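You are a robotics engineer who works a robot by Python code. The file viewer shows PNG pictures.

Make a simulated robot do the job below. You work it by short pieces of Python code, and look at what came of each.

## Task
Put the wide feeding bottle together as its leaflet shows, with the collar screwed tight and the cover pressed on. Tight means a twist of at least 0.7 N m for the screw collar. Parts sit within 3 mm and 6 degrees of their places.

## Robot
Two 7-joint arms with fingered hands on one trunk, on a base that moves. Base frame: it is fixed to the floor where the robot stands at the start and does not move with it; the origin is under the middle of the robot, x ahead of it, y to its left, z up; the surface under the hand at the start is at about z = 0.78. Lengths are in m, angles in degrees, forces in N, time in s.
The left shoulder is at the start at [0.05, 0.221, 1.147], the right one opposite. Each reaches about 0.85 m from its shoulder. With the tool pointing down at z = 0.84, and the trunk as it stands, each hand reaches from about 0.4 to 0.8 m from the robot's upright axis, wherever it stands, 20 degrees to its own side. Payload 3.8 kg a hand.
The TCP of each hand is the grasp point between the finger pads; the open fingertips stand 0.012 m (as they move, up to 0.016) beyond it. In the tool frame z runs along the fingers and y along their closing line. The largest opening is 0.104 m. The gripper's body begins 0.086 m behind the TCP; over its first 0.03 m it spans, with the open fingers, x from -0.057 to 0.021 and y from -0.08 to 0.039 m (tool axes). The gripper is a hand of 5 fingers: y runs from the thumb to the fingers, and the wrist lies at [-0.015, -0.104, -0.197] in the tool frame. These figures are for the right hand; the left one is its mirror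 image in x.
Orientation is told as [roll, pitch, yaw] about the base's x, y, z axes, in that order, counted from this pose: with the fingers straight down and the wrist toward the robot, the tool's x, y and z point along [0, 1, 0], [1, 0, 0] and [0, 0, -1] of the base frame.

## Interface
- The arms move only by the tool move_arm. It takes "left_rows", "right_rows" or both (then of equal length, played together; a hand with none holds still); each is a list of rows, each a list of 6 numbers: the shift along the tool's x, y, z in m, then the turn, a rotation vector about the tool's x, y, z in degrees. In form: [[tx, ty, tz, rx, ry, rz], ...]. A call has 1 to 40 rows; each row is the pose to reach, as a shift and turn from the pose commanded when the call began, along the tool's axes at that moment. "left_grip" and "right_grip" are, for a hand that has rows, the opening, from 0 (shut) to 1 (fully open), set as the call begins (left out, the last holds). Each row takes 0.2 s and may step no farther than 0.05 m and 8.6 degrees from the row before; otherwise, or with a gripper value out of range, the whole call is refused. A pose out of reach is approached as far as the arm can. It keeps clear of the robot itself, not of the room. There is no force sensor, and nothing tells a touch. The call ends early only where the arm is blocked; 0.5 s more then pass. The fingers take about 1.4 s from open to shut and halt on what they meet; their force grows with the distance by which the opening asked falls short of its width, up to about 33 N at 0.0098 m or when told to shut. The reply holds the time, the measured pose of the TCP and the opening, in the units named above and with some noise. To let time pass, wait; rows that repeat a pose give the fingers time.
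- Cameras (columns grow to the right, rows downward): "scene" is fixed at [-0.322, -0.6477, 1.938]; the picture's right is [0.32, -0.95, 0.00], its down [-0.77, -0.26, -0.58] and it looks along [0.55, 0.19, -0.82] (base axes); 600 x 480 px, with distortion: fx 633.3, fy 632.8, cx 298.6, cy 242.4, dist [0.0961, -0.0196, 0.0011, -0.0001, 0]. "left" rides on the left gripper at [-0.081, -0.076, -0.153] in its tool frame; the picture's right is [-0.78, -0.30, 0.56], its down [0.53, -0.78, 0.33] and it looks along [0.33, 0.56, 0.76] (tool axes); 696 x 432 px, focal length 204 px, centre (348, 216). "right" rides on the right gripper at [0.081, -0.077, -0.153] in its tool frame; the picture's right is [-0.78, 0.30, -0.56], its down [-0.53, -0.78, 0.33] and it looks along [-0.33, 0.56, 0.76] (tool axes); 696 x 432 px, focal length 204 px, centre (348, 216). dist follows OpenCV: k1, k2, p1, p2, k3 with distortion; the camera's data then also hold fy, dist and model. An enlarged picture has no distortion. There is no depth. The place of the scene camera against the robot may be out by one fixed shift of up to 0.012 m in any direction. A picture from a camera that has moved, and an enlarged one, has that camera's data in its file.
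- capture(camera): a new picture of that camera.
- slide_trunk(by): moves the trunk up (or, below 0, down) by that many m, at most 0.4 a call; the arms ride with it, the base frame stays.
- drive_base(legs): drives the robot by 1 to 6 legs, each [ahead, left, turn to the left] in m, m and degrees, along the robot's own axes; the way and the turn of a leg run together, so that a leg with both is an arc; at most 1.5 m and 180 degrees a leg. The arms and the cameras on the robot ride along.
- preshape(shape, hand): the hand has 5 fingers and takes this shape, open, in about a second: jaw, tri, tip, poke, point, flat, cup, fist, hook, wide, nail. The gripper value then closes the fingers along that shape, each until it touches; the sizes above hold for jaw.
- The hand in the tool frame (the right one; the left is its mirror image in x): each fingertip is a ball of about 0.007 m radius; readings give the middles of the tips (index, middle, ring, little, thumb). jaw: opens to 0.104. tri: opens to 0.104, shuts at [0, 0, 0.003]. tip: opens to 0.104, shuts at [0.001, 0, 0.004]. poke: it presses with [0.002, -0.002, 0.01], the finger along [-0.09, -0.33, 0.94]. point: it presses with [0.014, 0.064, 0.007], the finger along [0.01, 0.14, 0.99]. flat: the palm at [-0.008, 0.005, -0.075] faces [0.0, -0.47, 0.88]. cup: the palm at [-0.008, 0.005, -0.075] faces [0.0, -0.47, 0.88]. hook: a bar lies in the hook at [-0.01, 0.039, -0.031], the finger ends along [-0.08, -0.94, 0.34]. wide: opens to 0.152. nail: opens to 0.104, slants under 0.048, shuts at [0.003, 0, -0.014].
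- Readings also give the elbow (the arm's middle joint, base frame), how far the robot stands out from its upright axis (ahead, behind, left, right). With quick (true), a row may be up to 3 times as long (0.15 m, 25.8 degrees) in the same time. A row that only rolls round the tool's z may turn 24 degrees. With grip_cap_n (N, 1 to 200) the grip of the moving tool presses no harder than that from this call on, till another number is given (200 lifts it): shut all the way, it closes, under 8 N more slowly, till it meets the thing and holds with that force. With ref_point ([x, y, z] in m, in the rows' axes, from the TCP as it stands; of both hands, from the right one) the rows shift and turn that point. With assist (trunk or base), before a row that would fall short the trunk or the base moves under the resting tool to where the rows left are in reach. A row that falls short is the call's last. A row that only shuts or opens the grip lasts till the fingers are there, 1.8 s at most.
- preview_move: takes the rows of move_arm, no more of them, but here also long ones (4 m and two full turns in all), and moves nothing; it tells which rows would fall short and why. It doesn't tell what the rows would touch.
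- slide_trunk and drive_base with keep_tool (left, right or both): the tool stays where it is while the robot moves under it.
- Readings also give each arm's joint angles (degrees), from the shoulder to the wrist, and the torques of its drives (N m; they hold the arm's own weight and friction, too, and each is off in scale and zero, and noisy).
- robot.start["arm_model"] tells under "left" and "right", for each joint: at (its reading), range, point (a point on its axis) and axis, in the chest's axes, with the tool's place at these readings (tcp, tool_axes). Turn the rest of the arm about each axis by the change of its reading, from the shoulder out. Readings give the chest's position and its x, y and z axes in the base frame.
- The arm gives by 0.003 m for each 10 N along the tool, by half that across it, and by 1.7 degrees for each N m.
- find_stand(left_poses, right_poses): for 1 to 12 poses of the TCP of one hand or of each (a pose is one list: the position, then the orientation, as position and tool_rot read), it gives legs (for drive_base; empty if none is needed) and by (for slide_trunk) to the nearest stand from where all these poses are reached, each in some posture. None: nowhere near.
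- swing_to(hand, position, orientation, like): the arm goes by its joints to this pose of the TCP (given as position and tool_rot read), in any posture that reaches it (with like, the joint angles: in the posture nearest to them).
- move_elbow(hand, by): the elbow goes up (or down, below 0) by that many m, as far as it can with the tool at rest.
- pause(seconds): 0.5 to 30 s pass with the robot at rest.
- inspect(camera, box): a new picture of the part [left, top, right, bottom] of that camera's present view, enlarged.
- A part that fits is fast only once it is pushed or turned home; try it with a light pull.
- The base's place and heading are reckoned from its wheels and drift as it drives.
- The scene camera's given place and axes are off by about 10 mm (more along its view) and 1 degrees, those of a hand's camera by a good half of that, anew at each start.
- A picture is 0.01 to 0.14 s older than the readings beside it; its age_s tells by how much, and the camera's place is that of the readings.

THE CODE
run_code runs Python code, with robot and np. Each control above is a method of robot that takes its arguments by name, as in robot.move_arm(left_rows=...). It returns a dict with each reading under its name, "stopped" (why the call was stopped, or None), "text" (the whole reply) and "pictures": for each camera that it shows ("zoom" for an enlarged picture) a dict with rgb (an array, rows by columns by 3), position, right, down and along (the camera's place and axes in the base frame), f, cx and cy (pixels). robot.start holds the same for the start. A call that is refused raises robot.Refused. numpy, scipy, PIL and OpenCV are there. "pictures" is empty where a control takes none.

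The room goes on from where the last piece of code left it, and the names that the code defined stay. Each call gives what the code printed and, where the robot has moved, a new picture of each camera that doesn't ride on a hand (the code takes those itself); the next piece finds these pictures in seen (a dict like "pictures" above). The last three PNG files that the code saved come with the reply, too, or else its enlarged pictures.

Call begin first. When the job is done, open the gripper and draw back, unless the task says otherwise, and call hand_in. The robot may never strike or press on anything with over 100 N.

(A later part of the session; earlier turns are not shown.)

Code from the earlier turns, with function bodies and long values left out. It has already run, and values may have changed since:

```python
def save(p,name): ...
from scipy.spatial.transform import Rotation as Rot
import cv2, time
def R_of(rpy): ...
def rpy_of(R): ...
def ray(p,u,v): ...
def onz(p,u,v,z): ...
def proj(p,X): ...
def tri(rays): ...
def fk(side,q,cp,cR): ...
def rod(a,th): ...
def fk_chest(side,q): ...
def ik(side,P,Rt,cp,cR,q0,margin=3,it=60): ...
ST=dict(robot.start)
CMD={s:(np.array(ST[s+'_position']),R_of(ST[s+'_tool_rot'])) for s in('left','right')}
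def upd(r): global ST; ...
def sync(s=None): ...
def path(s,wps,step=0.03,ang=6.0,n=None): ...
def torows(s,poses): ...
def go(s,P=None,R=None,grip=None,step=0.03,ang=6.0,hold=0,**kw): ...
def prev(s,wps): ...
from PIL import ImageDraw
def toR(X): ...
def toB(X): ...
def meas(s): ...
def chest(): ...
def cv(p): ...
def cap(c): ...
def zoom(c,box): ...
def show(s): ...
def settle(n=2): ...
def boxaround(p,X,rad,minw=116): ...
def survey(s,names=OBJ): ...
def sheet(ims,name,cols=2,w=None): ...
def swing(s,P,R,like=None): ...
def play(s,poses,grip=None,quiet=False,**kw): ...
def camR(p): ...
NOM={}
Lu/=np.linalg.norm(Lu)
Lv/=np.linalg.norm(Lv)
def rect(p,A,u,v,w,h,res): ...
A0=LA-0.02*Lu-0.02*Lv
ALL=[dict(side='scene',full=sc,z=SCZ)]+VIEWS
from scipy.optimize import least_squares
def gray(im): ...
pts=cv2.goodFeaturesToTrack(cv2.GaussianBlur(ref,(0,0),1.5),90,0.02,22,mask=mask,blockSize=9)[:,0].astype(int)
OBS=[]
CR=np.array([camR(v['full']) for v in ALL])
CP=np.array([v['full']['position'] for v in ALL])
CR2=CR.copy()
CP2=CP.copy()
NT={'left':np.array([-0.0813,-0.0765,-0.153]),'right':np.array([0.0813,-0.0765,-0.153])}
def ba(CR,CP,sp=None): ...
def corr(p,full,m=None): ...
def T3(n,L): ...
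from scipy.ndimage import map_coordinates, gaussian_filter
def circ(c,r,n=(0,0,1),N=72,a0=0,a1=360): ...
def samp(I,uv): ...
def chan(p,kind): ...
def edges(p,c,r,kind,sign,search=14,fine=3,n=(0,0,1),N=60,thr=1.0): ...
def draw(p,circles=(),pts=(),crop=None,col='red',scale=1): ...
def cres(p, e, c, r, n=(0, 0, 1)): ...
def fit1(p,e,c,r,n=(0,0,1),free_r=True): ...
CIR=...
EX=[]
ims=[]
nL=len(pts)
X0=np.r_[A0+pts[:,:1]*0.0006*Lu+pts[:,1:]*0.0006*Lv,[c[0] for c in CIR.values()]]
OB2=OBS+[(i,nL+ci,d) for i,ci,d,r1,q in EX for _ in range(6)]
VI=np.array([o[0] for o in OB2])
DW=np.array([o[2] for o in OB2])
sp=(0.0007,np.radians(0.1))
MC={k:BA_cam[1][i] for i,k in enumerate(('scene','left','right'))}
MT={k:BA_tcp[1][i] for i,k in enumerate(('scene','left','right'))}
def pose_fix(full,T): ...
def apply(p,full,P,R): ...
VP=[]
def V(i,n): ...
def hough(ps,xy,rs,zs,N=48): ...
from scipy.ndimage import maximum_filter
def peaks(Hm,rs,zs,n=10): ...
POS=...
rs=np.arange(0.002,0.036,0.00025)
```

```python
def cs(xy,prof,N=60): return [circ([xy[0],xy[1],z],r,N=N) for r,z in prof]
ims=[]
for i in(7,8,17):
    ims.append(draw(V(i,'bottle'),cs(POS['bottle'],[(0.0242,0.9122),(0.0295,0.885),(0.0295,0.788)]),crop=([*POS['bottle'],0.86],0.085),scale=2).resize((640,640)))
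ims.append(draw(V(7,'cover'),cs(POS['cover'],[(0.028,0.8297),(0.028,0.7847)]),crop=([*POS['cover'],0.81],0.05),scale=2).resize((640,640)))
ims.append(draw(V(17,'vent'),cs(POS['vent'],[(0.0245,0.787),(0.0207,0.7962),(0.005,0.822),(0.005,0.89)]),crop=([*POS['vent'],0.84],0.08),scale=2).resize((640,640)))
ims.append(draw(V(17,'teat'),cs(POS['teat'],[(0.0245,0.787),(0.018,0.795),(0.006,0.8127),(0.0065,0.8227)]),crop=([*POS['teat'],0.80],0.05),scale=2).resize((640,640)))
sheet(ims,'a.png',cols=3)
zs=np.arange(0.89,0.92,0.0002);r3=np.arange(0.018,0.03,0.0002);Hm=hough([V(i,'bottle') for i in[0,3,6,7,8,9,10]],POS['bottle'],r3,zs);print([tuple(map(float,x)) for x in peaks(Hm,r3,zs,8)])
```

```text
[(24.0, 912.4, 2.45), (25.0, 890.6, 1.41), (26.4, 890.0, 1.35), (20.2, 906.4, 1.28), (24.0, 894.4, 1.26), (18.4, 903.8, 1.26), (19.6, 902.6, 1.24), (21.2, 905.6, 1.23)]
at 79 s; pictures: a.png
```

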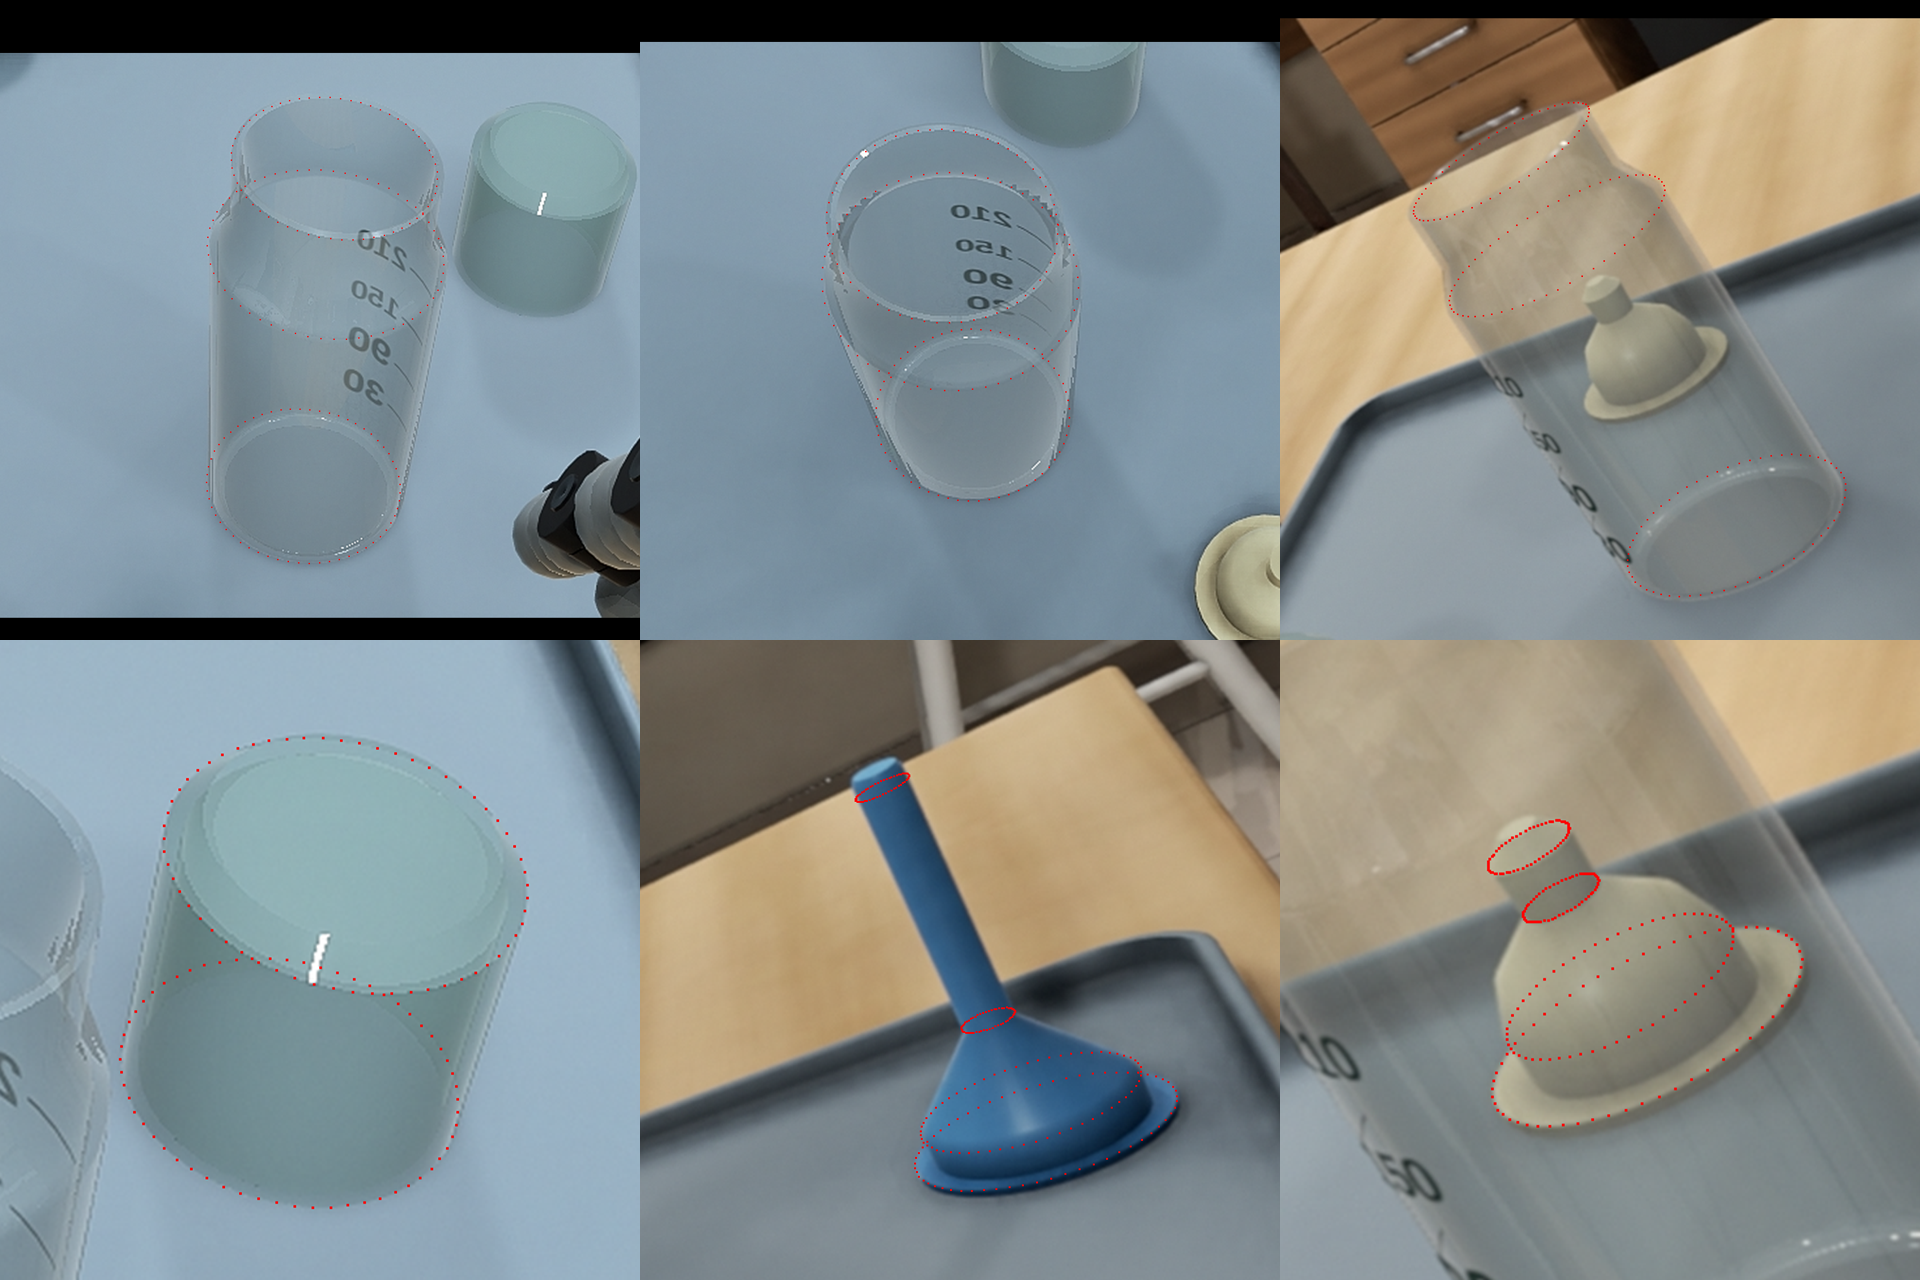

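```python
TT={}
def fresh(n=2):
    global TT
    TT=settle(n);return TT
def look(c,X=None,rad=0.05):
    full=cap(c);P,R=pose_fix(full,TT.get(c));f=apply(full,full,P,R)
    if X is None: return f
    b=boxaround(f,X,rad,minw=100 if c=='scene' else 116)
    if b is None: return f
    z=zoom(c,b);q=apply(z,full,P,R);q['tool']=TT;return q
def grip(s,g,rows=1,**kw):
    r=play(s,[CMD[s]]*rows,grip=g,quiet=True,**kw);return r
def tips(s): return np.array(ST[s+'_fingertips'])
go('right',[0.56,-0.12,1.02],[0,0,0])
go('left',[0.52,0.12,1.02],[-75,0,0])
ims=[]
for shape in('tri','jaw'):
    upd(robot.preshape(shape=shape,hand='right'))
    for g in(1,0.58,0.47,0.3,0.1,0):
        grip('right',g);fresh(1);print(shape,g,ST['right_opening'],(tips('right')*1000).round(1).tolist())
        if g in(0.47,0.1,0.58): ims.append(look('left',TT['right'][0]+[0,0,0.02],0.06)['rgb'])
sheet(ims,'a.png',cols=3,w=640)
```

```text
right t 81.8 p [ 0.5586 -0.1202  1.0207] rpy [ 0.1 -0.1  0.1] open 0.1041 err mm [-1.4 -0.2  0.7] deg [ 0.1 -0.1  0.1] q [77.4, 37.3, -52.6, 106.1, 47.6, -96.1, 51.1] elb [ 0.29 -0.38  1.07] 
left t 85.1 p [0.5199 0.1206 1.0216] rpy [-74.8   0.1   0. ] open 0.1037 err mm [-0.1  0.6  1.6] deg [ 0.2  0.1 -0. ] q [51.2, 72.2, -51.8, 114.4, 127.2, -17.8, 27.0] elb [0.14 0.49 1.07] 
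tri 1 0.1016 [[9.1, 58.7, 3.4], [-8.8, 58.7, 3.9], [-24.8, -6.9, -55.2], [-36.0, -8.4, -62.5], [-0.3, -60.0, 2.5]]
tri 0.58 0.0598 [[9.2, 36.5, 3.7], [-8.9, 36.7, 3.4], [-24.8, -6.9, -55.2], [-37.2, -8.3, -62.4], [1.0, -37.8, 2.5]]
tri 0.47 0.048 [[7.9, 31.5, 4.1], [-8.8, 30.8, 4.3], [-24.8, -6.9, -55.2], [-37.3, -8.2, -60.5], [-0.8, -31.3, 3.1]]
tri 0.3 0.031 [[8.4, 21.6, 3.8], [-9.2, 22.7, 4.1], [-24.8, -6.9, -55.2], [-37.2, -8.0, -62.3], [0.2, -23.6, 2.8]]
tri 0.1 0.008 [[7.4, 11.6, 3.6], [-9.3, 11.7, 4.2], [-25.7, -7.3, -55.7], [-36.6, -8.0, -61.4], [0.2, -12.8, 2.8]]
tri 0 0.0 [[9.4, 3.6, 2.9], [-8.7, 2.5, 1.6], [-24.7, -7.0, -62.0], [-36.1, -6.8, -67.0], [1.0, 1.4, 0.0]]
jaw 1 0.0974 [[5.9, 58.6, 2.8], [-11.3, 58.8, 3.6], [-27.3, 59.3, -0.6], [-42.1, 53.0, -17.4], [-0.3, -58.2, 1.7]]
jaw 0.58 0.0604 [[6.2, 36.5, 4.3], [-10.6, 37.2, 3.7], [-27.0, 37.7, 0.4], [-41.9, 40.2, -11.3], [0.6, -37.1, 2.5]]
jaw 0.47 0.0483 [[6.0, 30.3, 4.2], [-10.7, 31.2, 4.5], [-26.2, 32.4, -0.4], [-41.3, 35.0, -12.6], [0.2, -32.8, 3.4]]
jaw 0.3 0.0319 [[5.6, 22.2, 3.6], [-11.2, 23.4, 3.9], [-26.9, 23.0, -0.3], [-41.4, 25.1, -12.0], [0.3, -23.6, 3.1]]
jaw 0.1 0.0113 [[5.8, 11.6, 3.5], [-10.9, 12.5, 4.2], [-26.2, 13.5, -0.6], [-42.7, 14.4, -11.6], [0.0, -13.2, 3.6]]
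jaw 0 0.0 [[7.3, 4.1, 3.8], [-13.4, 1.2, 2.2], [-26.5, 4.2, -0.2], [-42.7, 6.6, -12.2], [-1.3, 1.6, 0.5]]
at 108 s; pictures: scene, a.png
```

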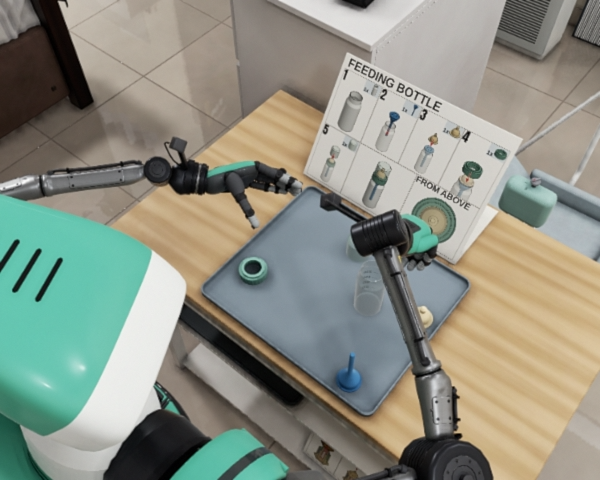

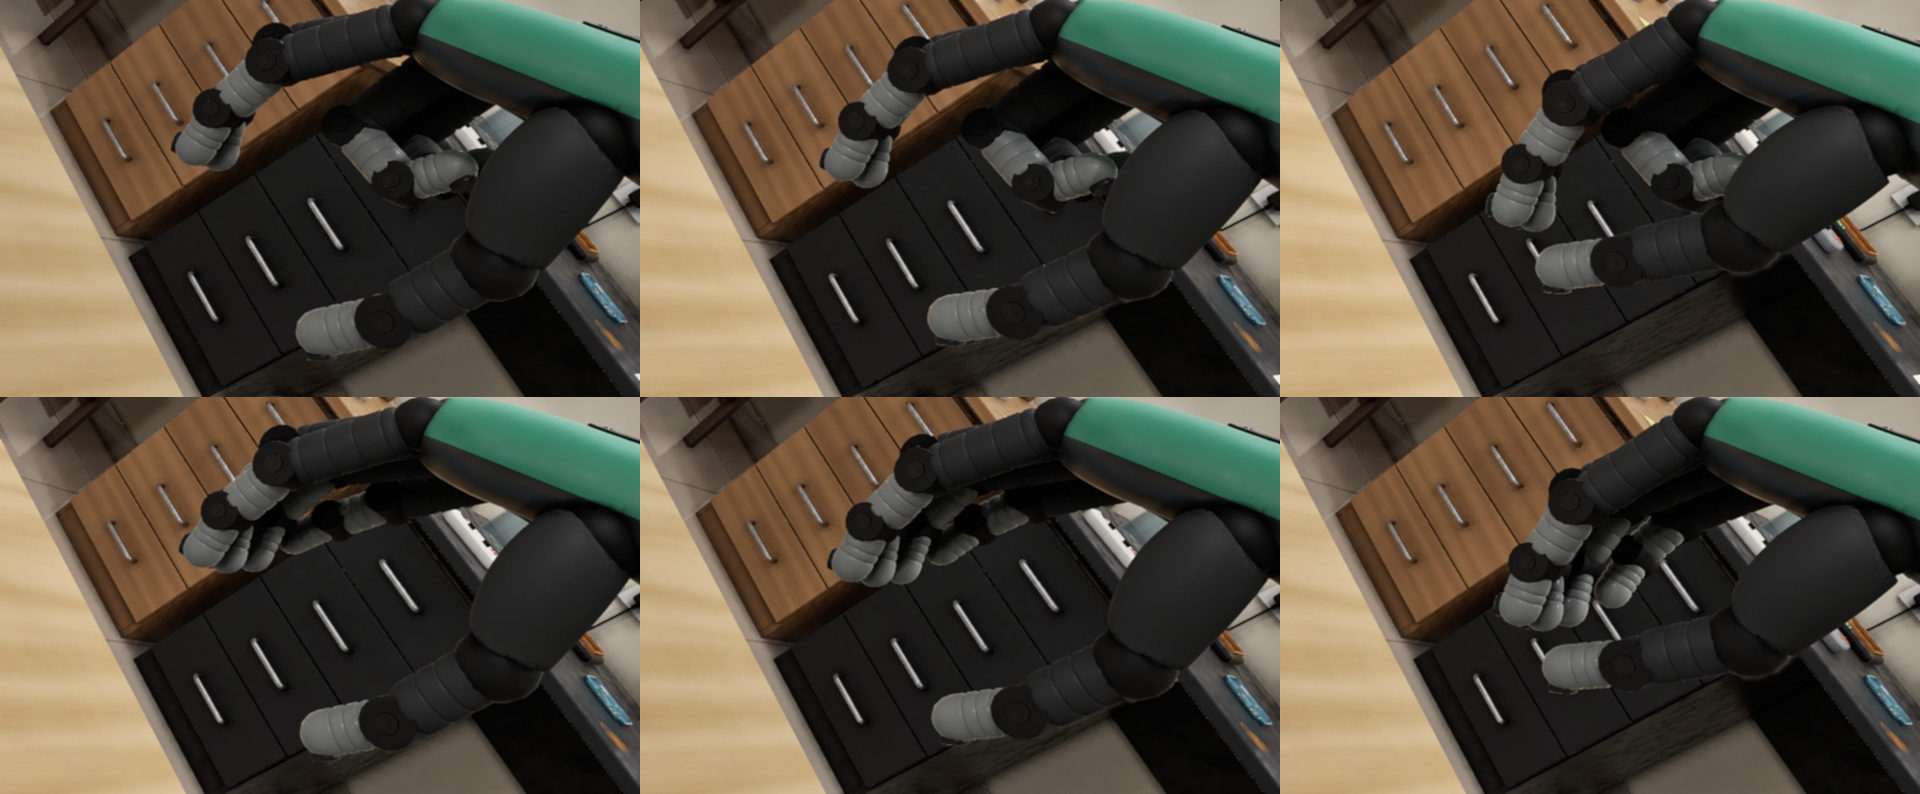

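```python
grip('right',0.6);upd(robot.preshape(shape='tri',hand='right'));upd(robot.preshape(shape='tri',hand='left'))
go('left',[0.50,0.22,1.0],[-60,0,0])
go('right',[0.4225,-0.1397,0.94],[0,0,30],grip=0.45)
def servo(s,P,R=None,tol=0.0004,n=2,it=3,quiet=False):
    # trim the command so that the averaged reading meets P,R
    P=np.array(P,float);R=CMD[s][1] if R is None else (R_of(R) if np.ndim(R)==1 else R)
    for k in range(it):
        T=fresh(n)[s];e=P-T[0];er=Rot.from_matrix(R@T[1].T).as_rotvec()
        if np.linalg.norm(e)<tol and np.degrees(np.linalg.norm(er))<0.3: break
        if k==it-1: break
        assert np.linalg.norm(e)<0.008
        play(s,[(CMD[s][0]+e,Rot.from_rotvec(er).as_matrix()@CMD[s][1])],quiet=True)
    if not quiet: print(s,'at',T[0],'resid mm',(e*1000).round(1),'deg',np.degrees(er).round(1))
def rel(s,d,**kw): return go(s,CMD[s][0]+np.array(d,float),None,**kw)
servo('right',[0.4225,-0.1397,0.94],[0,0,30])
rel('right',[0,0,-0.062],step=0.012);fresh(2)
def tipsW(s): return TT[s][0]+tips(s)@TT[s][1].T
vprof=[(0.0245,0.787),(0.0207,0.7962),(0.005,0.822),(0.004,0.895)]
ims=[draw(look(c,[0.4225,-0.1397,0.86],0.08),cs(POS['vent'],vprof)+[tipsW('right')]) for c in('right','left')]
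sheet(ims,'a.png')
```

```text
left t 113.8 p [0.4971 0.22   1.0017] rpy [-60.1   0.2   0. ] open 0.1021 err mm [-2.9  0.   1.7] deg [-0.1  0.2  0. ] q [48.9, 87.1, -48.8, 113.3, 135.3, -28.1, 14.4] elb [0.09 0.51 1.13] 
right t 115.8 p [ 0.4236 -0.1391  0.9406] rpy [-0.2 -0.2 30.1] open 0.0453 err mm [1.1 0.6 0.6] deg [-0.1 -0.3  0.1] q [56.0, 65.2, -47.1, 135.6, 60.5, -72.5, 33.3] elb [ 0.17 -0.47  1.06] 
right at [ 0.4209 -0.1393  0.9388] resid mm [ 1.6 -0.4  1.2] deg [0.  0.1 0. ]
right t 121.4 p [ 0.4213 -0.1395  0.8769] rpy [ 0.  -0.1 30. ] open 0.0453 err mm [ 0.3  0.3 -0.1] deg [ 0.1 -0.3 -0. ] q [48.2, 65.7, -51.6, 134.2, 50.6, -64.8, 34.1] elb [ 0.16 -0.48  1.05]
at 122 s; pictures: scene, a.png
```

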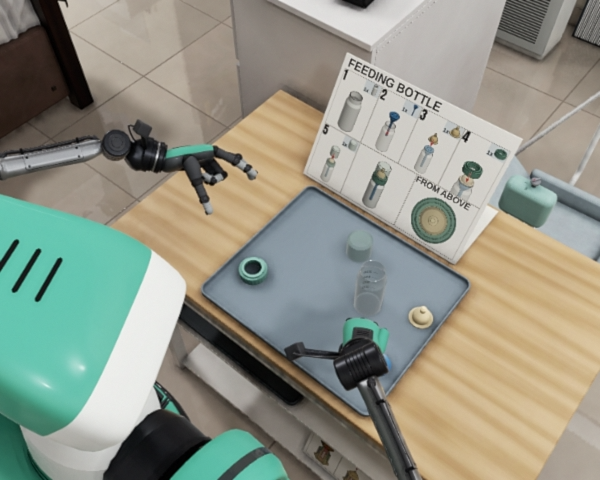

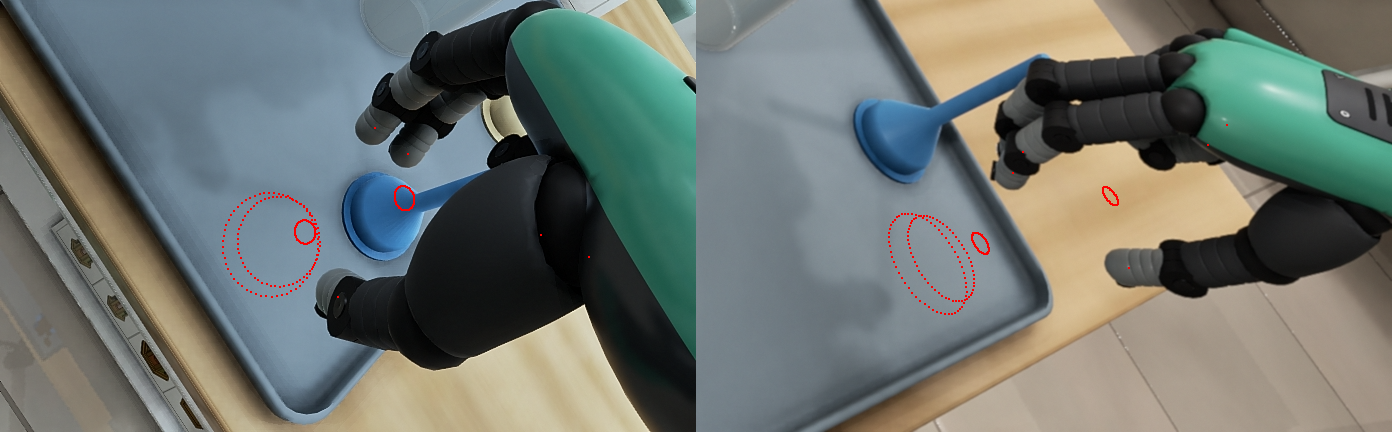

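```python
print(ST['robot x, y, heading'])
PROF=dict(vent=vprof,teat=[(0.0245,0.787),(0.0065,0.8227)],collar=[(0.0188,0.8085),(0.03,0.8035)],cover=[(0.028,0.8297),(0.028,0.7847)],bottle=[(0.0242,0.9122),(0.0295,0.788)])
def allc(): return sum([cs(POS[n],PROF[n],30) for n in PROF],[])
pr=look('right');pl=look('left');ps=look('scene',[0.55,-0.03,0.8],0.22)
sheet([draw(p,allc()) for p in(pr,pl,ps)],'a.png')
zr=look('right',[0.4225,-0.1397,0.86],0.08);zl=look('left',[0.4225,-0.1397,0.86],0.08)
print(onz(zr,384,216,0.787),onz(zl,890-696,141,0.787))
```

```text
[-0.148, -0.3025, -22.2]
[ 0.4859 -0.1653  0.787 ] [ 0.4842 -0.1614  0.787 ]
at 122 s; pictures: a.png
```

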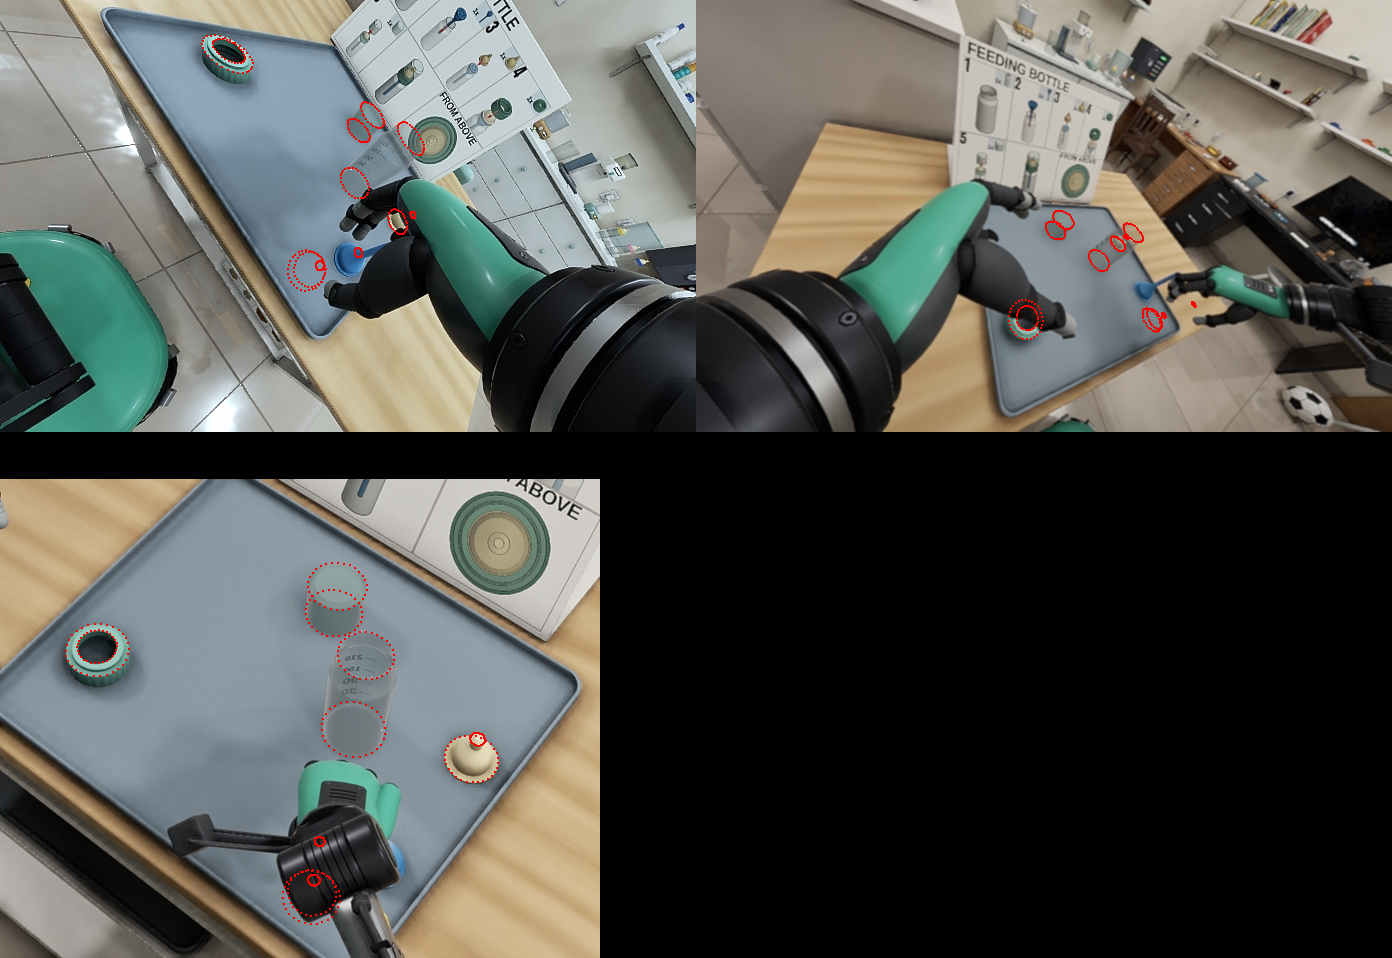

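```python
rel('right',[0,0,0.07],step=0.015)
go('right',[0.46,-0.19,0.96],[0,0,30]);fresh(3)
def fitc(ps,es,c,r,n=(0,0,1),free='xy'):
    c=np.array(c,float);n=np.array(n,float)
    u=np.cross([0,1,0] if abs(n[1])<0.9 else [1,0,0],n);u/=np.linalg.norm(u);v=np.cross(n,u)
    def un(x):
        x=x/1000
        return c+x[:3]*[1,1,'z' in free],r+x[3]*('r' in free),n+(x[4]*u+x[5]*v)*30*('n' in free)
    def f(x):
        cc,rr,nn=un(x);return np.concatenate([cres(p,e,cc,rr,nn)*1000 for p,e in zip(ps,es)]+[x*0.003])
    o=least_squares(f,np.zeros(6),loss='soft_l1',f_scale=0.2);cc,rr,nn=un(o.x)
    return cc,rr,nn/np.linalg.norm(nn),float(np.median(np.abs(o.fun[:-6])))
def locate(p,c,r,kind,sg,n=(0,0,1),search=25,free='xy'):
    e,s_=edges(p,c,r,kind,sg,search=search,n=n);c,r,n,q=fitc([p],[e],c,r,n,free)
    e,s_=edges(p,c,r,kind,sg,search=1,fine=2,n=n);c,r,n,q=fitc([p],[e],c,r,n,free)
    print(p['cam'],c,round(r,5),n,'res',round(q,2),'pts',len(e));return c,e
ps=[look(c,[0.485,-0.163,0.83],0.07) for c in('right','left')]
cs_=[locate(p,[0.485,-0.163,0.787],0.0244,'blue',-1)[0] for p in ps]
POS['vent']=cs_[0][:2]
sheet([draw(p,cs(POS['vent'],vprof)) for p in ps],'a.png')
```

```text
right t 123.7 p [ 0.4229 -0.1395  0.9472] rpy [-0.1 -0.1 30.1] open 0.0453 err mm [1.8 0.3 0.2] deg [ 0.  -0.3  0.1] q [57.2, 65.4, -46.9, 135.8, 61.8, -73.2, 33.6] elb [ 0.17 -0.48  1.07] 
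right t 124.7 p [ 0.4612 -0.1902  0.9586] rpy [ 0.  -0.1 30.1] open 0.0453 err mm [ 1.2 -0.2 -1.4] deg [ 0.1 -0.1  0.1] q [57.5, 69.4, -43.4, 127.1, 70.3, -69.4, 22.1] elb [ 0.15 -0.48  1.08] 
right [ 0.4848 -0.1641  0.787 ] 0.0244 [0. 0. 1.] res 0.09 pts 56
left [ 0.4848 -0.1632  0.787 ] 0.0244 [0. 0. 1.] res 0.1 pts 38
at 126 s; pictures: scene, a.png
```

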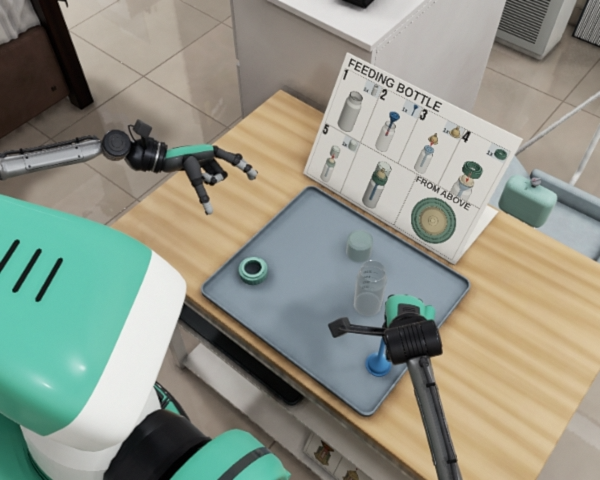

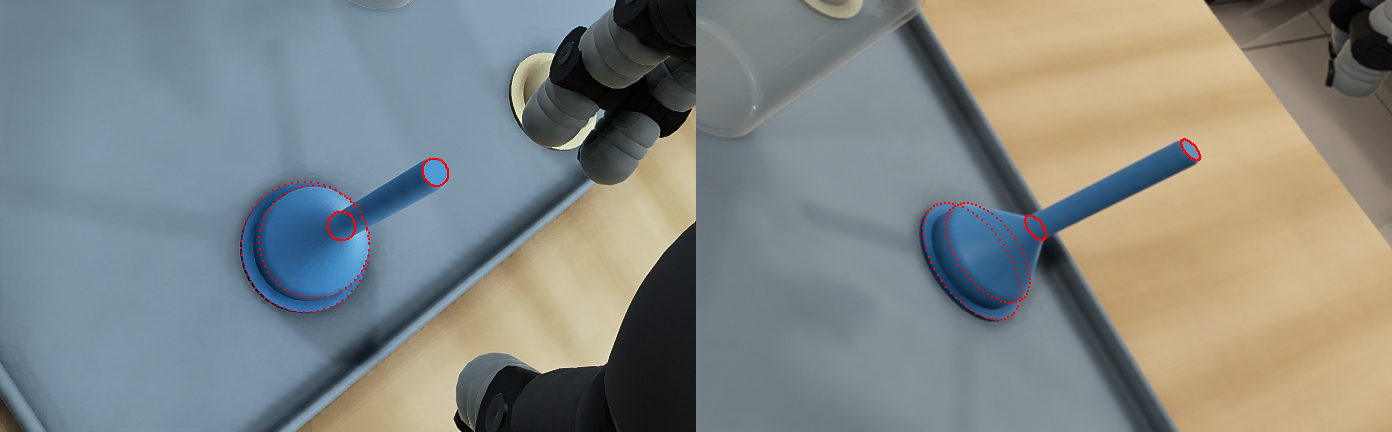

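```python
vx=np.array([0.4848,-0.1638])
go('right',[*vx,0.925],[0,0,30]);fresh(2)
p=look('right',[*vx,0.83],0.07);c,e=locate(p,[*vx,0.787],0.0244,'blue',-1)
assert np.linalg.norm(c[:2]-vx)<0.003 and len(e)>35
go('right',[*vx,0.876],None,step=0.012);fresh(2)
ims=[draw(look(c,[*vx,0.86],0.06),cs(vx,vprof)+[tipsW('right')]) for c in('right','left')]
sheet(ims,'a.png')
```

```text
right t 127.1 p [ 0.4843 -0.1637  0.9229] rpy [ 0.   0.  29.9] open 0.0453 err mm [-0.5  0.1 -2.1] deg [-0.  -0.  -0.1] q [56.9, 61.0, -47.9, 122.1, 62.0, -69.2, 23.2] elb [ 0.18 -0.46  1.05] 
right [ 0.4851 -0.1637  0.787 ] 0.0244 [0. 0. 1.] res 0.1 pts 55
right t 129.4 p [ 0.486  -0.1638  0.8752] rpy [ 0.  -0.1 29.9] open 0.0453 err mm [ 1.2  0.  -0.8] deg [ 0.  -0.1 -0.1] q [51.6, 61.0, -50.3, 120.6, 56.7, -63.1, 23.0] elb [ 0.17 -0.46  1.04]
at 130 s; pictures: scene, a.png
```

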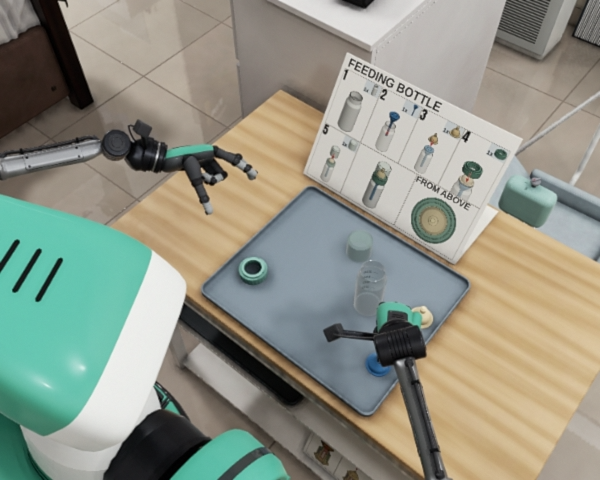

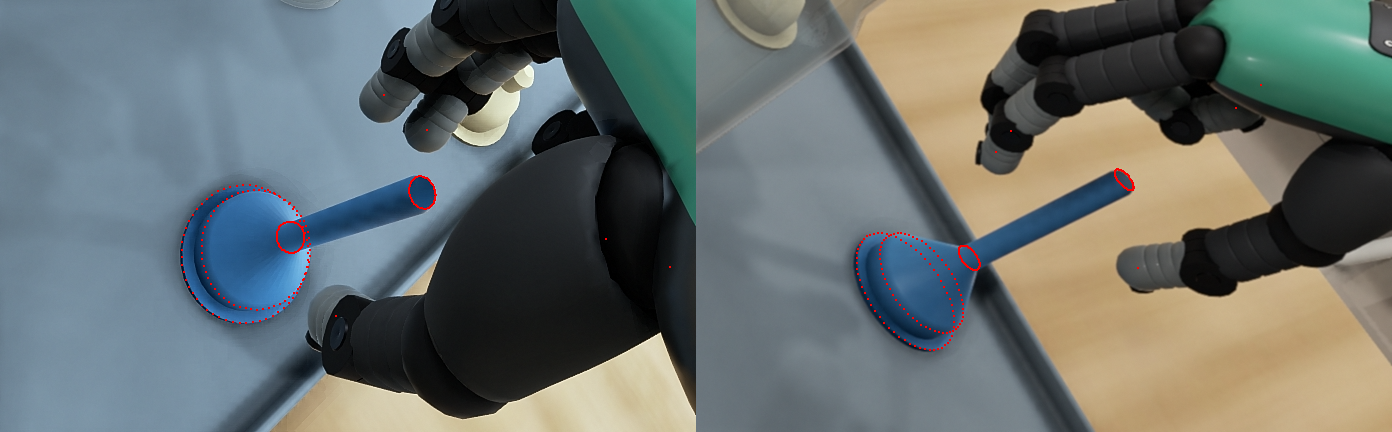

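```python
Rr=CMD['right'][1]
go('right',CMD['right'][0]-0.002*Rr[:,1],None,grip=0.2,hold=2)
grip('right',0.0,rows=1,grip_cap_n=7);fresh(2)
print(ST['right_opening'],(tips('right')*1000).round(1).tolist())
ims=[draw(look(c,[*vx,0.86],0.06),cs(vx,vprof)+[tipsW('right')]) for c in('right','left')]
sheet(ims,'a.png')
```

```text
right t 131.5 p [ 0.4838 -0.1647  0.8765] rpy [-0.1 -0.1 29.9] open 0.0223 err mm [0.7 0.1 0.5] deg [-0.  -0.1 -0.1] q [51.5, 61.4, -50.2, 120.9, 56.9, -63.1, 23.1] elb [ 0.17 -0.47  1.04] 
0.0026 [[8.7, 10.0, 4.3], [-9.0, 1.7, 3.5], [-24.8, -7.4, -61.6], [-35.0, -6.1, -67.9], [0.3, -7.1, 1.9]]
at 134 s; pictures: scene, a.png
```

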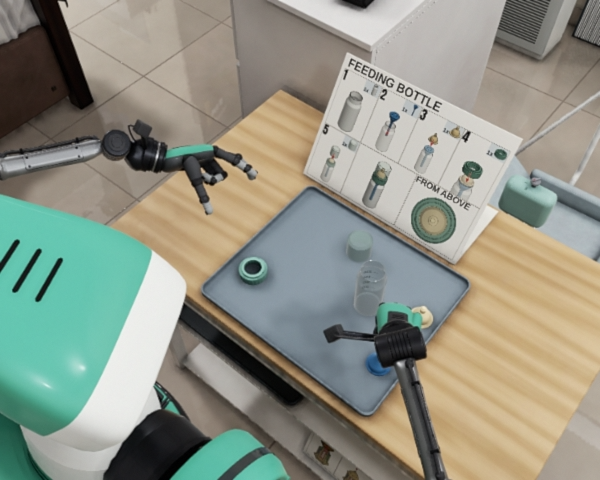

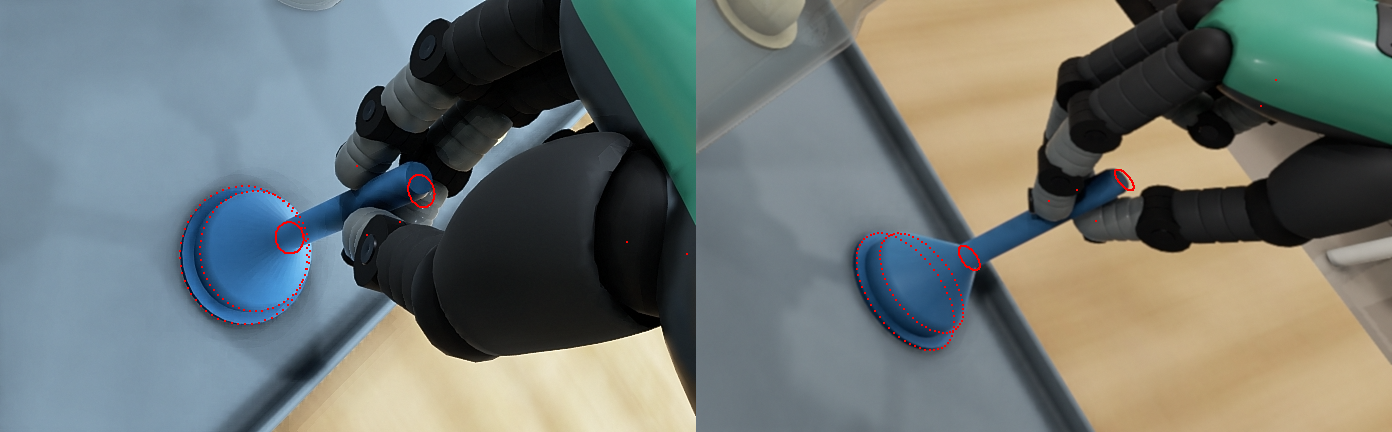

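```python
rel('right',[0,0,0.03],step=0.008);fresh(2)
print(ST['right_opening'],(tips('right')*1000).round(1).tolist())
def vent_model(c,n,N=50):
    # c: centre of flange's tube-side face, n: toward tube tip
    return [circ(c+n*h,r,n,N) for r,h in((0.0245,0),(0.0207,0.0092),(0.005,0.035),(0.004,0.108))]
c0=np.array([*vx,0.817]);n0=np.array([0,0,1.])
ps=[look(c,[*vx,0.87],0.07) for c in('right','left')]
sheet([draw(p,vent_model(c0,n0)+[tipsW('right')]) for p in ps],'a.png')
```

```text
right t 135.5 p [ 0.483  -0.1649  0.9054] rpy [-0.1 -0.1 29.9] open 0.0005 err mm [-0.1 -0.1 -0.6] deg [-0.  -0.1 -0.1] q [54.0, 61.6, -48.2, 122.2, 60.0, -66.6, 23.1] elb [ 0.18 -0.47  1.05] 
0.0 [[8.7, 10.0, 4.3], [-9.2, 1.1, 3.6], [-25.0, -3.9, -65.9], [-37.0, -4.8, -70.5], [0.3, -7.1, 1.9]]
at 136 s; pictures: scene, a.png
```

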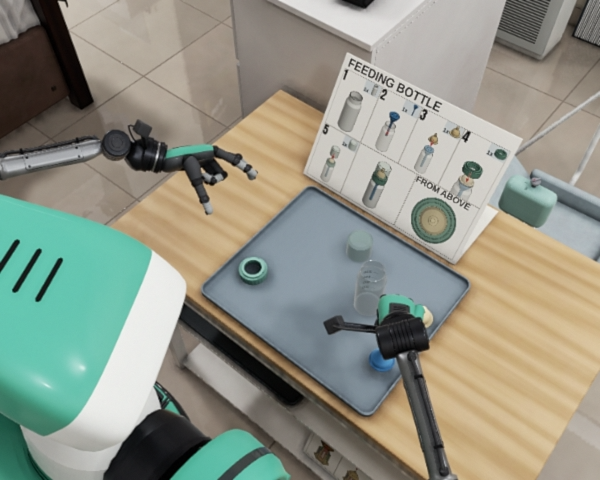

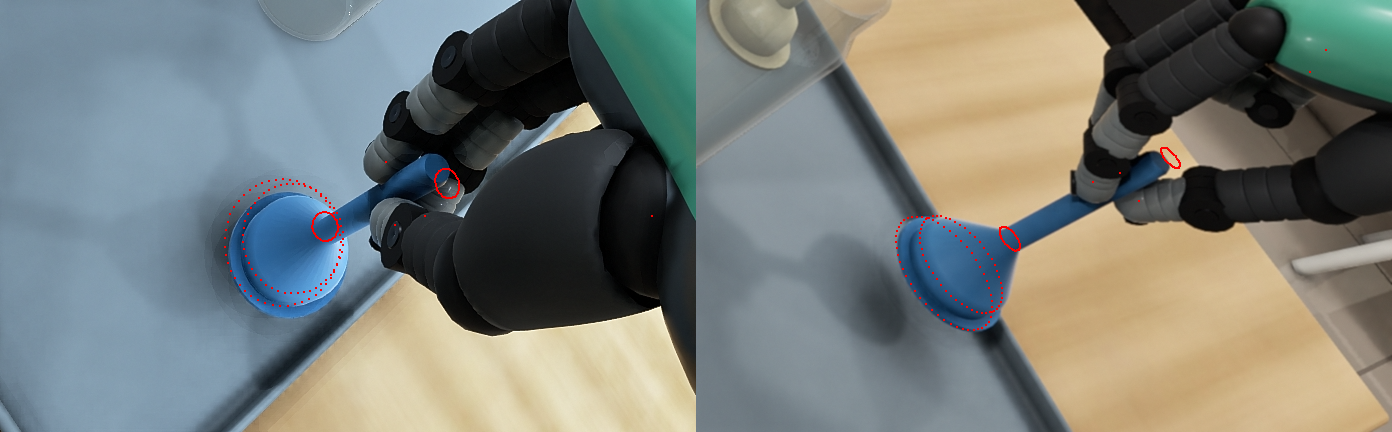

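```python
def blue_mask(p):
    f=p['rgb'].astype(float);m=(f[...,2]-f[...,0])/(f[...,2]+f[...,0]+10)
    return m
VPROF=[(0.0245,-0.002),(0.0245,0),(0.0207,0.0),(0.0207,0.0092),(0.005,0.035),(0.005,0.105),(0.004,0.108)]
def sil(p,c,n,prof,ss=2):
    H,W=p['rgb'].shape[:2];M=np.zeros((H,W),np.uint8);rings=[proj(p,circ(c+n*h,r,n,40)) for r,h in prof]
    for a,b in zip(rings[:-1],rings[1:]):
        hull=cv2.convexHull((np.r_[a,b]*16).round().astype(np.int32));cv2.fillConvexPoly(M,hull,255,cv2.LINE_AA,4)
    return M
def silpts(p,c,n,prof):
    # visible outline points as (3D point, outward image normal)
    M=sil(p,c,n,prof);H,W=M.shape;P=[]
    for (r0,h0),(r1,h1) in zip(prof[:-1],prof[1:]):
        k=max(1,int(np.hypot(r1-r0,h1-h0)/0.002))
        for t in np.arange(k)/k: 
            a=np.linspace(0,2*np.pi,90,endpoint=False);P.append(np.c_[(r0+(r1-r0)*t)*np.cos(a),(r0+(r1-r0)*t)*np.sin(a),np.full(90,h0+(h1-h0)*t)])
    r,h=prof[-1];P.append(np.c_[r*np.cos(a),r*np.sin(a),np.full(90,h)])
    P=np.concatenate(P);B=basis(n);uv=proj(p,c+P@B.T)
    D=cv2.distanceTransform((M>127).astype(np.uint8),cv2.DIST_L2,5);Mb=gaussian_filter(M.astype(float),1.5);gy,gx=np.gradient(Mb)
    ok=(samp(D,uv)<1.1)&(uv[:,0]>12)&(uv[:,0]<W-12)&(uv[:,1]>12)&(uv[:,1]<H-12)
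    P=P[ok];uv=uv[ok];nn=-np.c_[samp(gx,uv),samp(gy,uv)];nn/=np.linalg.norm(nn,axis=1)[:,None]+1e-9
    key={}
    dd=samp(Mb,uv)
    for i,k in enumerate(map(tuple,(uv//4).astype(int))):
        if k not in key or dd[i]<dd[key[k]]: key[k]=i
    idx=list(key.values());return P[idx],uv[idx],nn[idx]
def basis(n):
    n=n/np.linalg.norm(n);u=np.cross([0,1,0] if abs(n[1])<0.9 else [1,0,0],n);u/=np.linalg.norm(u);return np.c_[u,np.cross(n,u),n]
def fitsil(ps,c,n,prof,feat,searches=(25,12,6,3,2),fixn=False,thr=0.3,prior=0.02):
    c=np.array(c,float);n=np.array(n,float)/np.linalg.norm(n);Fs=[gaussian_filter(feat(p),0.8) for p in ps]
    for sr in searches:
        data=[]
        for p,F in zip(ps,Fs):
            P,uv,nn=silpts(p,c,n,prof);ss=np.arange(-sr,sr+.01,0.25)
            G=np.array([samp(F,uv+(s-1)*nn)-samp(F,uv+(s+1)*nn) for s in ss]);j=G.argmax(0);gm=G.max(0)
            ok=(j>0)&(j<len(ss)-1)&(gm>thr*np.percentile(gm,80));data.append((p,P[ok],(uv+ss[j][:,None]*nn)[ok],nn[ok]))
        B=basis(n)
        def un(x): return c+x[:3]/1000,Rot.from_rotvec((x[3]*B[:,0]+x[4]*B[:,1])*0.02*(not fixn)).as_matrix()@B
        def f(x):
            cc,BB=un(x);return np.concatenate([((proj(p,cc+P@BB.T)-e)*nn).sum(1)*((c-p['position'])@p['along'])/p['f']*1000 for p,P,e,nn in data]+[x*prior])
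        o=least_squares(f,np.zeros(5),loss='cauchy',f_scale=max(0.25,sr*0.12));c,BB=un(o.x);n=BB[:,2]
    print('fit c',c,'n',n,'res',round(float(np.median(np.abs(o.fun))),2),[len(d[1]) for d in data])
    return c,n
def outline(p,c,n,prof,extra=()):
    im=draw(p,extra);d=ImageDraw.Draw(im)
    for u,v in silpts(p,c,n,prof)[1]: d.point([round(u),round(v)],fill='yellow');d.point([round(u)+1,round(v)],fill='yellow')
    return im
def intool(s,c,n): P,R=TT[s];return R.T@(c-P),R.T@n
def fromtool(s,c,n): P,R=TT[s];return P+R@c,R@n
c,n=fitsil(ps,c0,n0,VPROF,blue_mask);VT=intool('right',c,n);print('in tool',VT)
ims=[outline(p,c,n,VPROF) for p in ps]
go('right',[0.47,-0.19,0.93],[40,0,20],step=0.02,ang=4);fresh(2)
c,n=fromtool('right',*VT);ps=[look(k,c+n*0.05,0.07) for k in('right','left')]
c,n=fitsil(ps,c,n,VPROF,blue_mask);VT=intool('right',c,n);print('in tool',VT,(tips('right')*1000).round(1).tolist())
sheet(ims+[outline(p,c,n,VPROF) for p in ps],'a.png')
```

```text
fit c [ 0.4846 -0.169   0.816 ] n [0.0163 0.0907 0.9957] res 0.13 [85, 61]
in tool (array([-0.0043, -0.0013,  0.0896]), array([ 0.0697,  0.0611, -0.9957]))
right t 139.1 p [ 0.4697 -0.1908  0.9298] rpy [40.1  0.  20. ] open 0.0 err mm [-0.3 -0.8 -0.2] deg [ 0.1  0.  -0. ] q [40.4, 73.8, -37.2, 110.8, 108.7, -47.9, 11.2] elb [ 0.12 -0.5   1.07] 
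fit c [ 0.4531 -0.1426  0.856 ] n [ 0.2335 -0.4945  0.8372] res 0.18 [78, 53]
in tool (array([-0.0086,  0.0007,  0.0892]), array([ 0.1227,  0.0503, -0.9912])) [[8.7, 10.0, 4.3], [-9.2, 1.1, 3.6], [-25.0, -3.9, -65.9], [-37.0, -4.8, -70.5], [0.3, -7.1, 1.9]]
at 140 s; pictures: scene, a.png
```

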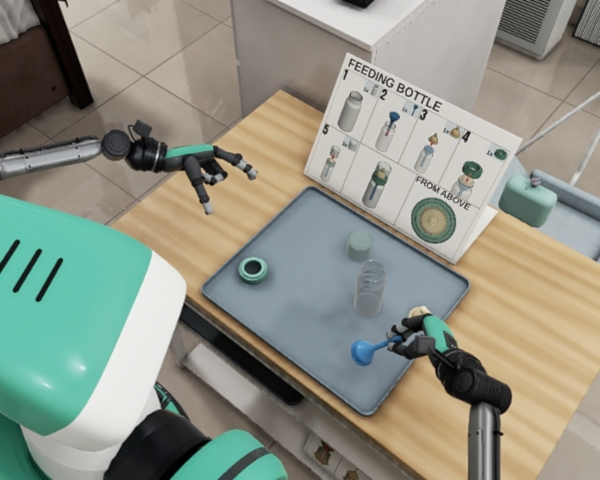

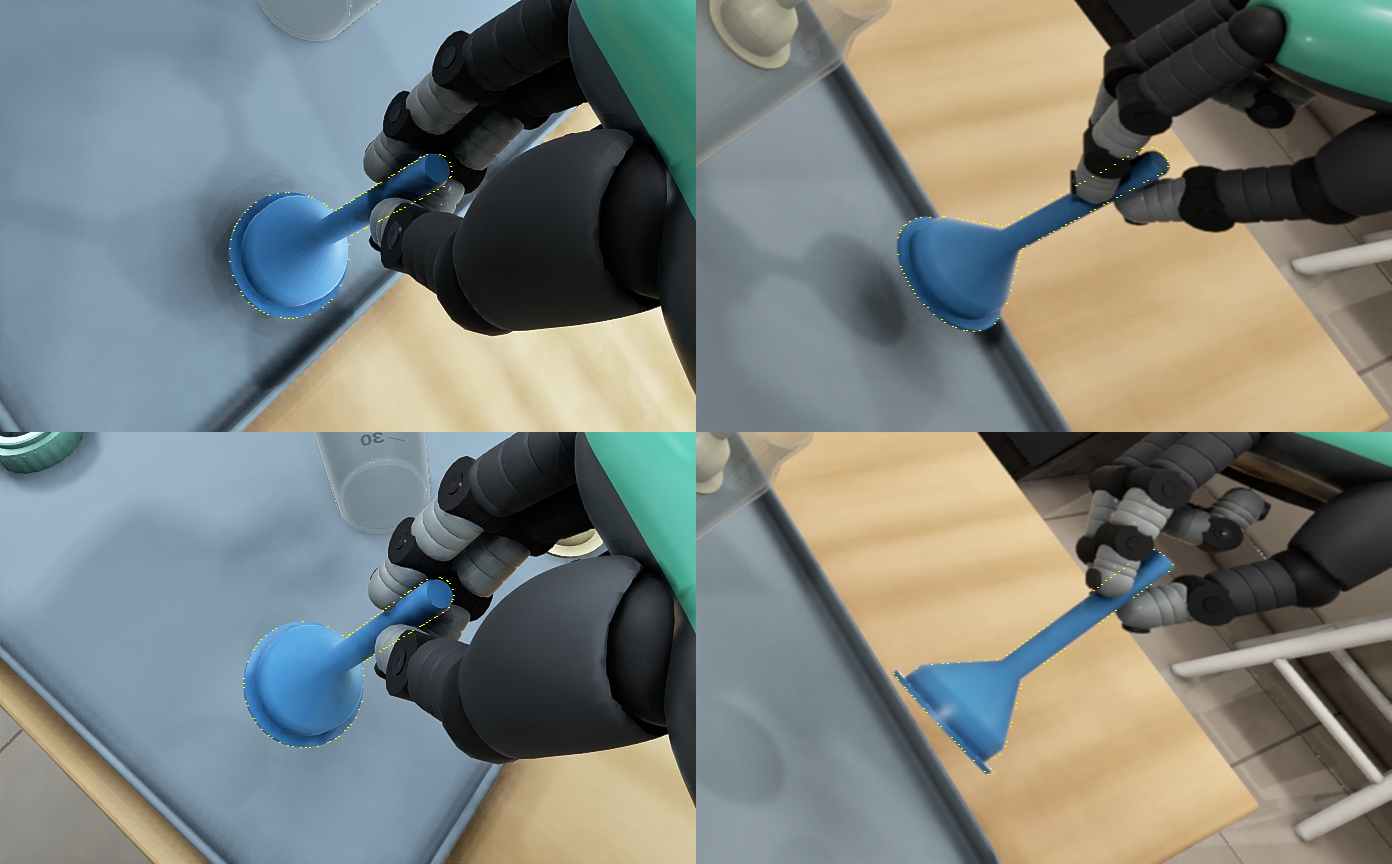

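```python
def track_vent(s='right',cams=('right','left'),rad=0.07):
    global VT
    c,n=fromtool(s,*VT);ps=[look(k,c+n*0.04,rad) for k in cams]
    c,n=fitsil(ps,c,n,VPROF,blue_mask);VT=intool(s,c,n);print('in tool',VT)
    return c,n,ps
upd(robot.pause(seconds=3));fresh(2);c,n,ps=track_vent()
if VT[1][0]<0.16:
    go('right',[0.47,-0.17,0.97],[70,0,5],step=0.02,ang=4);fresh(2);c,n,ps=track_vent()
    sheet([outline(p,c,n,VPROF) for p in ps],'a.png')
print((tips('right')*1000).round(1).tolist())
```

```text
fit c [ 0.4525 -0.1412  0.857 ] n [ 0.2379 -0.5128  0.8249] res 0.16 [86, 58]
in tool (array([-0.0068,  0.0007,  0.0894]), array([ 0.1005,  0.0482, -0.9938]))
right t 146.3 p [ 0.4703 -0.1687  0.9708] rpy [70.   0.   4.8] open 0.0 err mm [0.3 1.3 0.8] deg [ 0.   0.  -0.2] q [18.2, 78.6, -24.8, 115.1, 144.3, -26.8, 1.2] elb [ 0.09 -0.5   1.08] 
fit c [ 0.4661 -0.0896  0.9293] n [ 0.09   -0.8672  0.4898] res 0.18 [73, 95]
in tool (array([-0.0117,  0.0024,  0.0885]), array([ 0.1621,  0.0171, -0.9866]))
[[10.7, 8.7, 3.9], [-9.2, 1.1, 3.6], [-25.0, -3.9, -65.9], [-37.0, -4.8, -70.5], [0.3, -7.1, 1.9]]
at 147 s; pictures: scene, a.png
```

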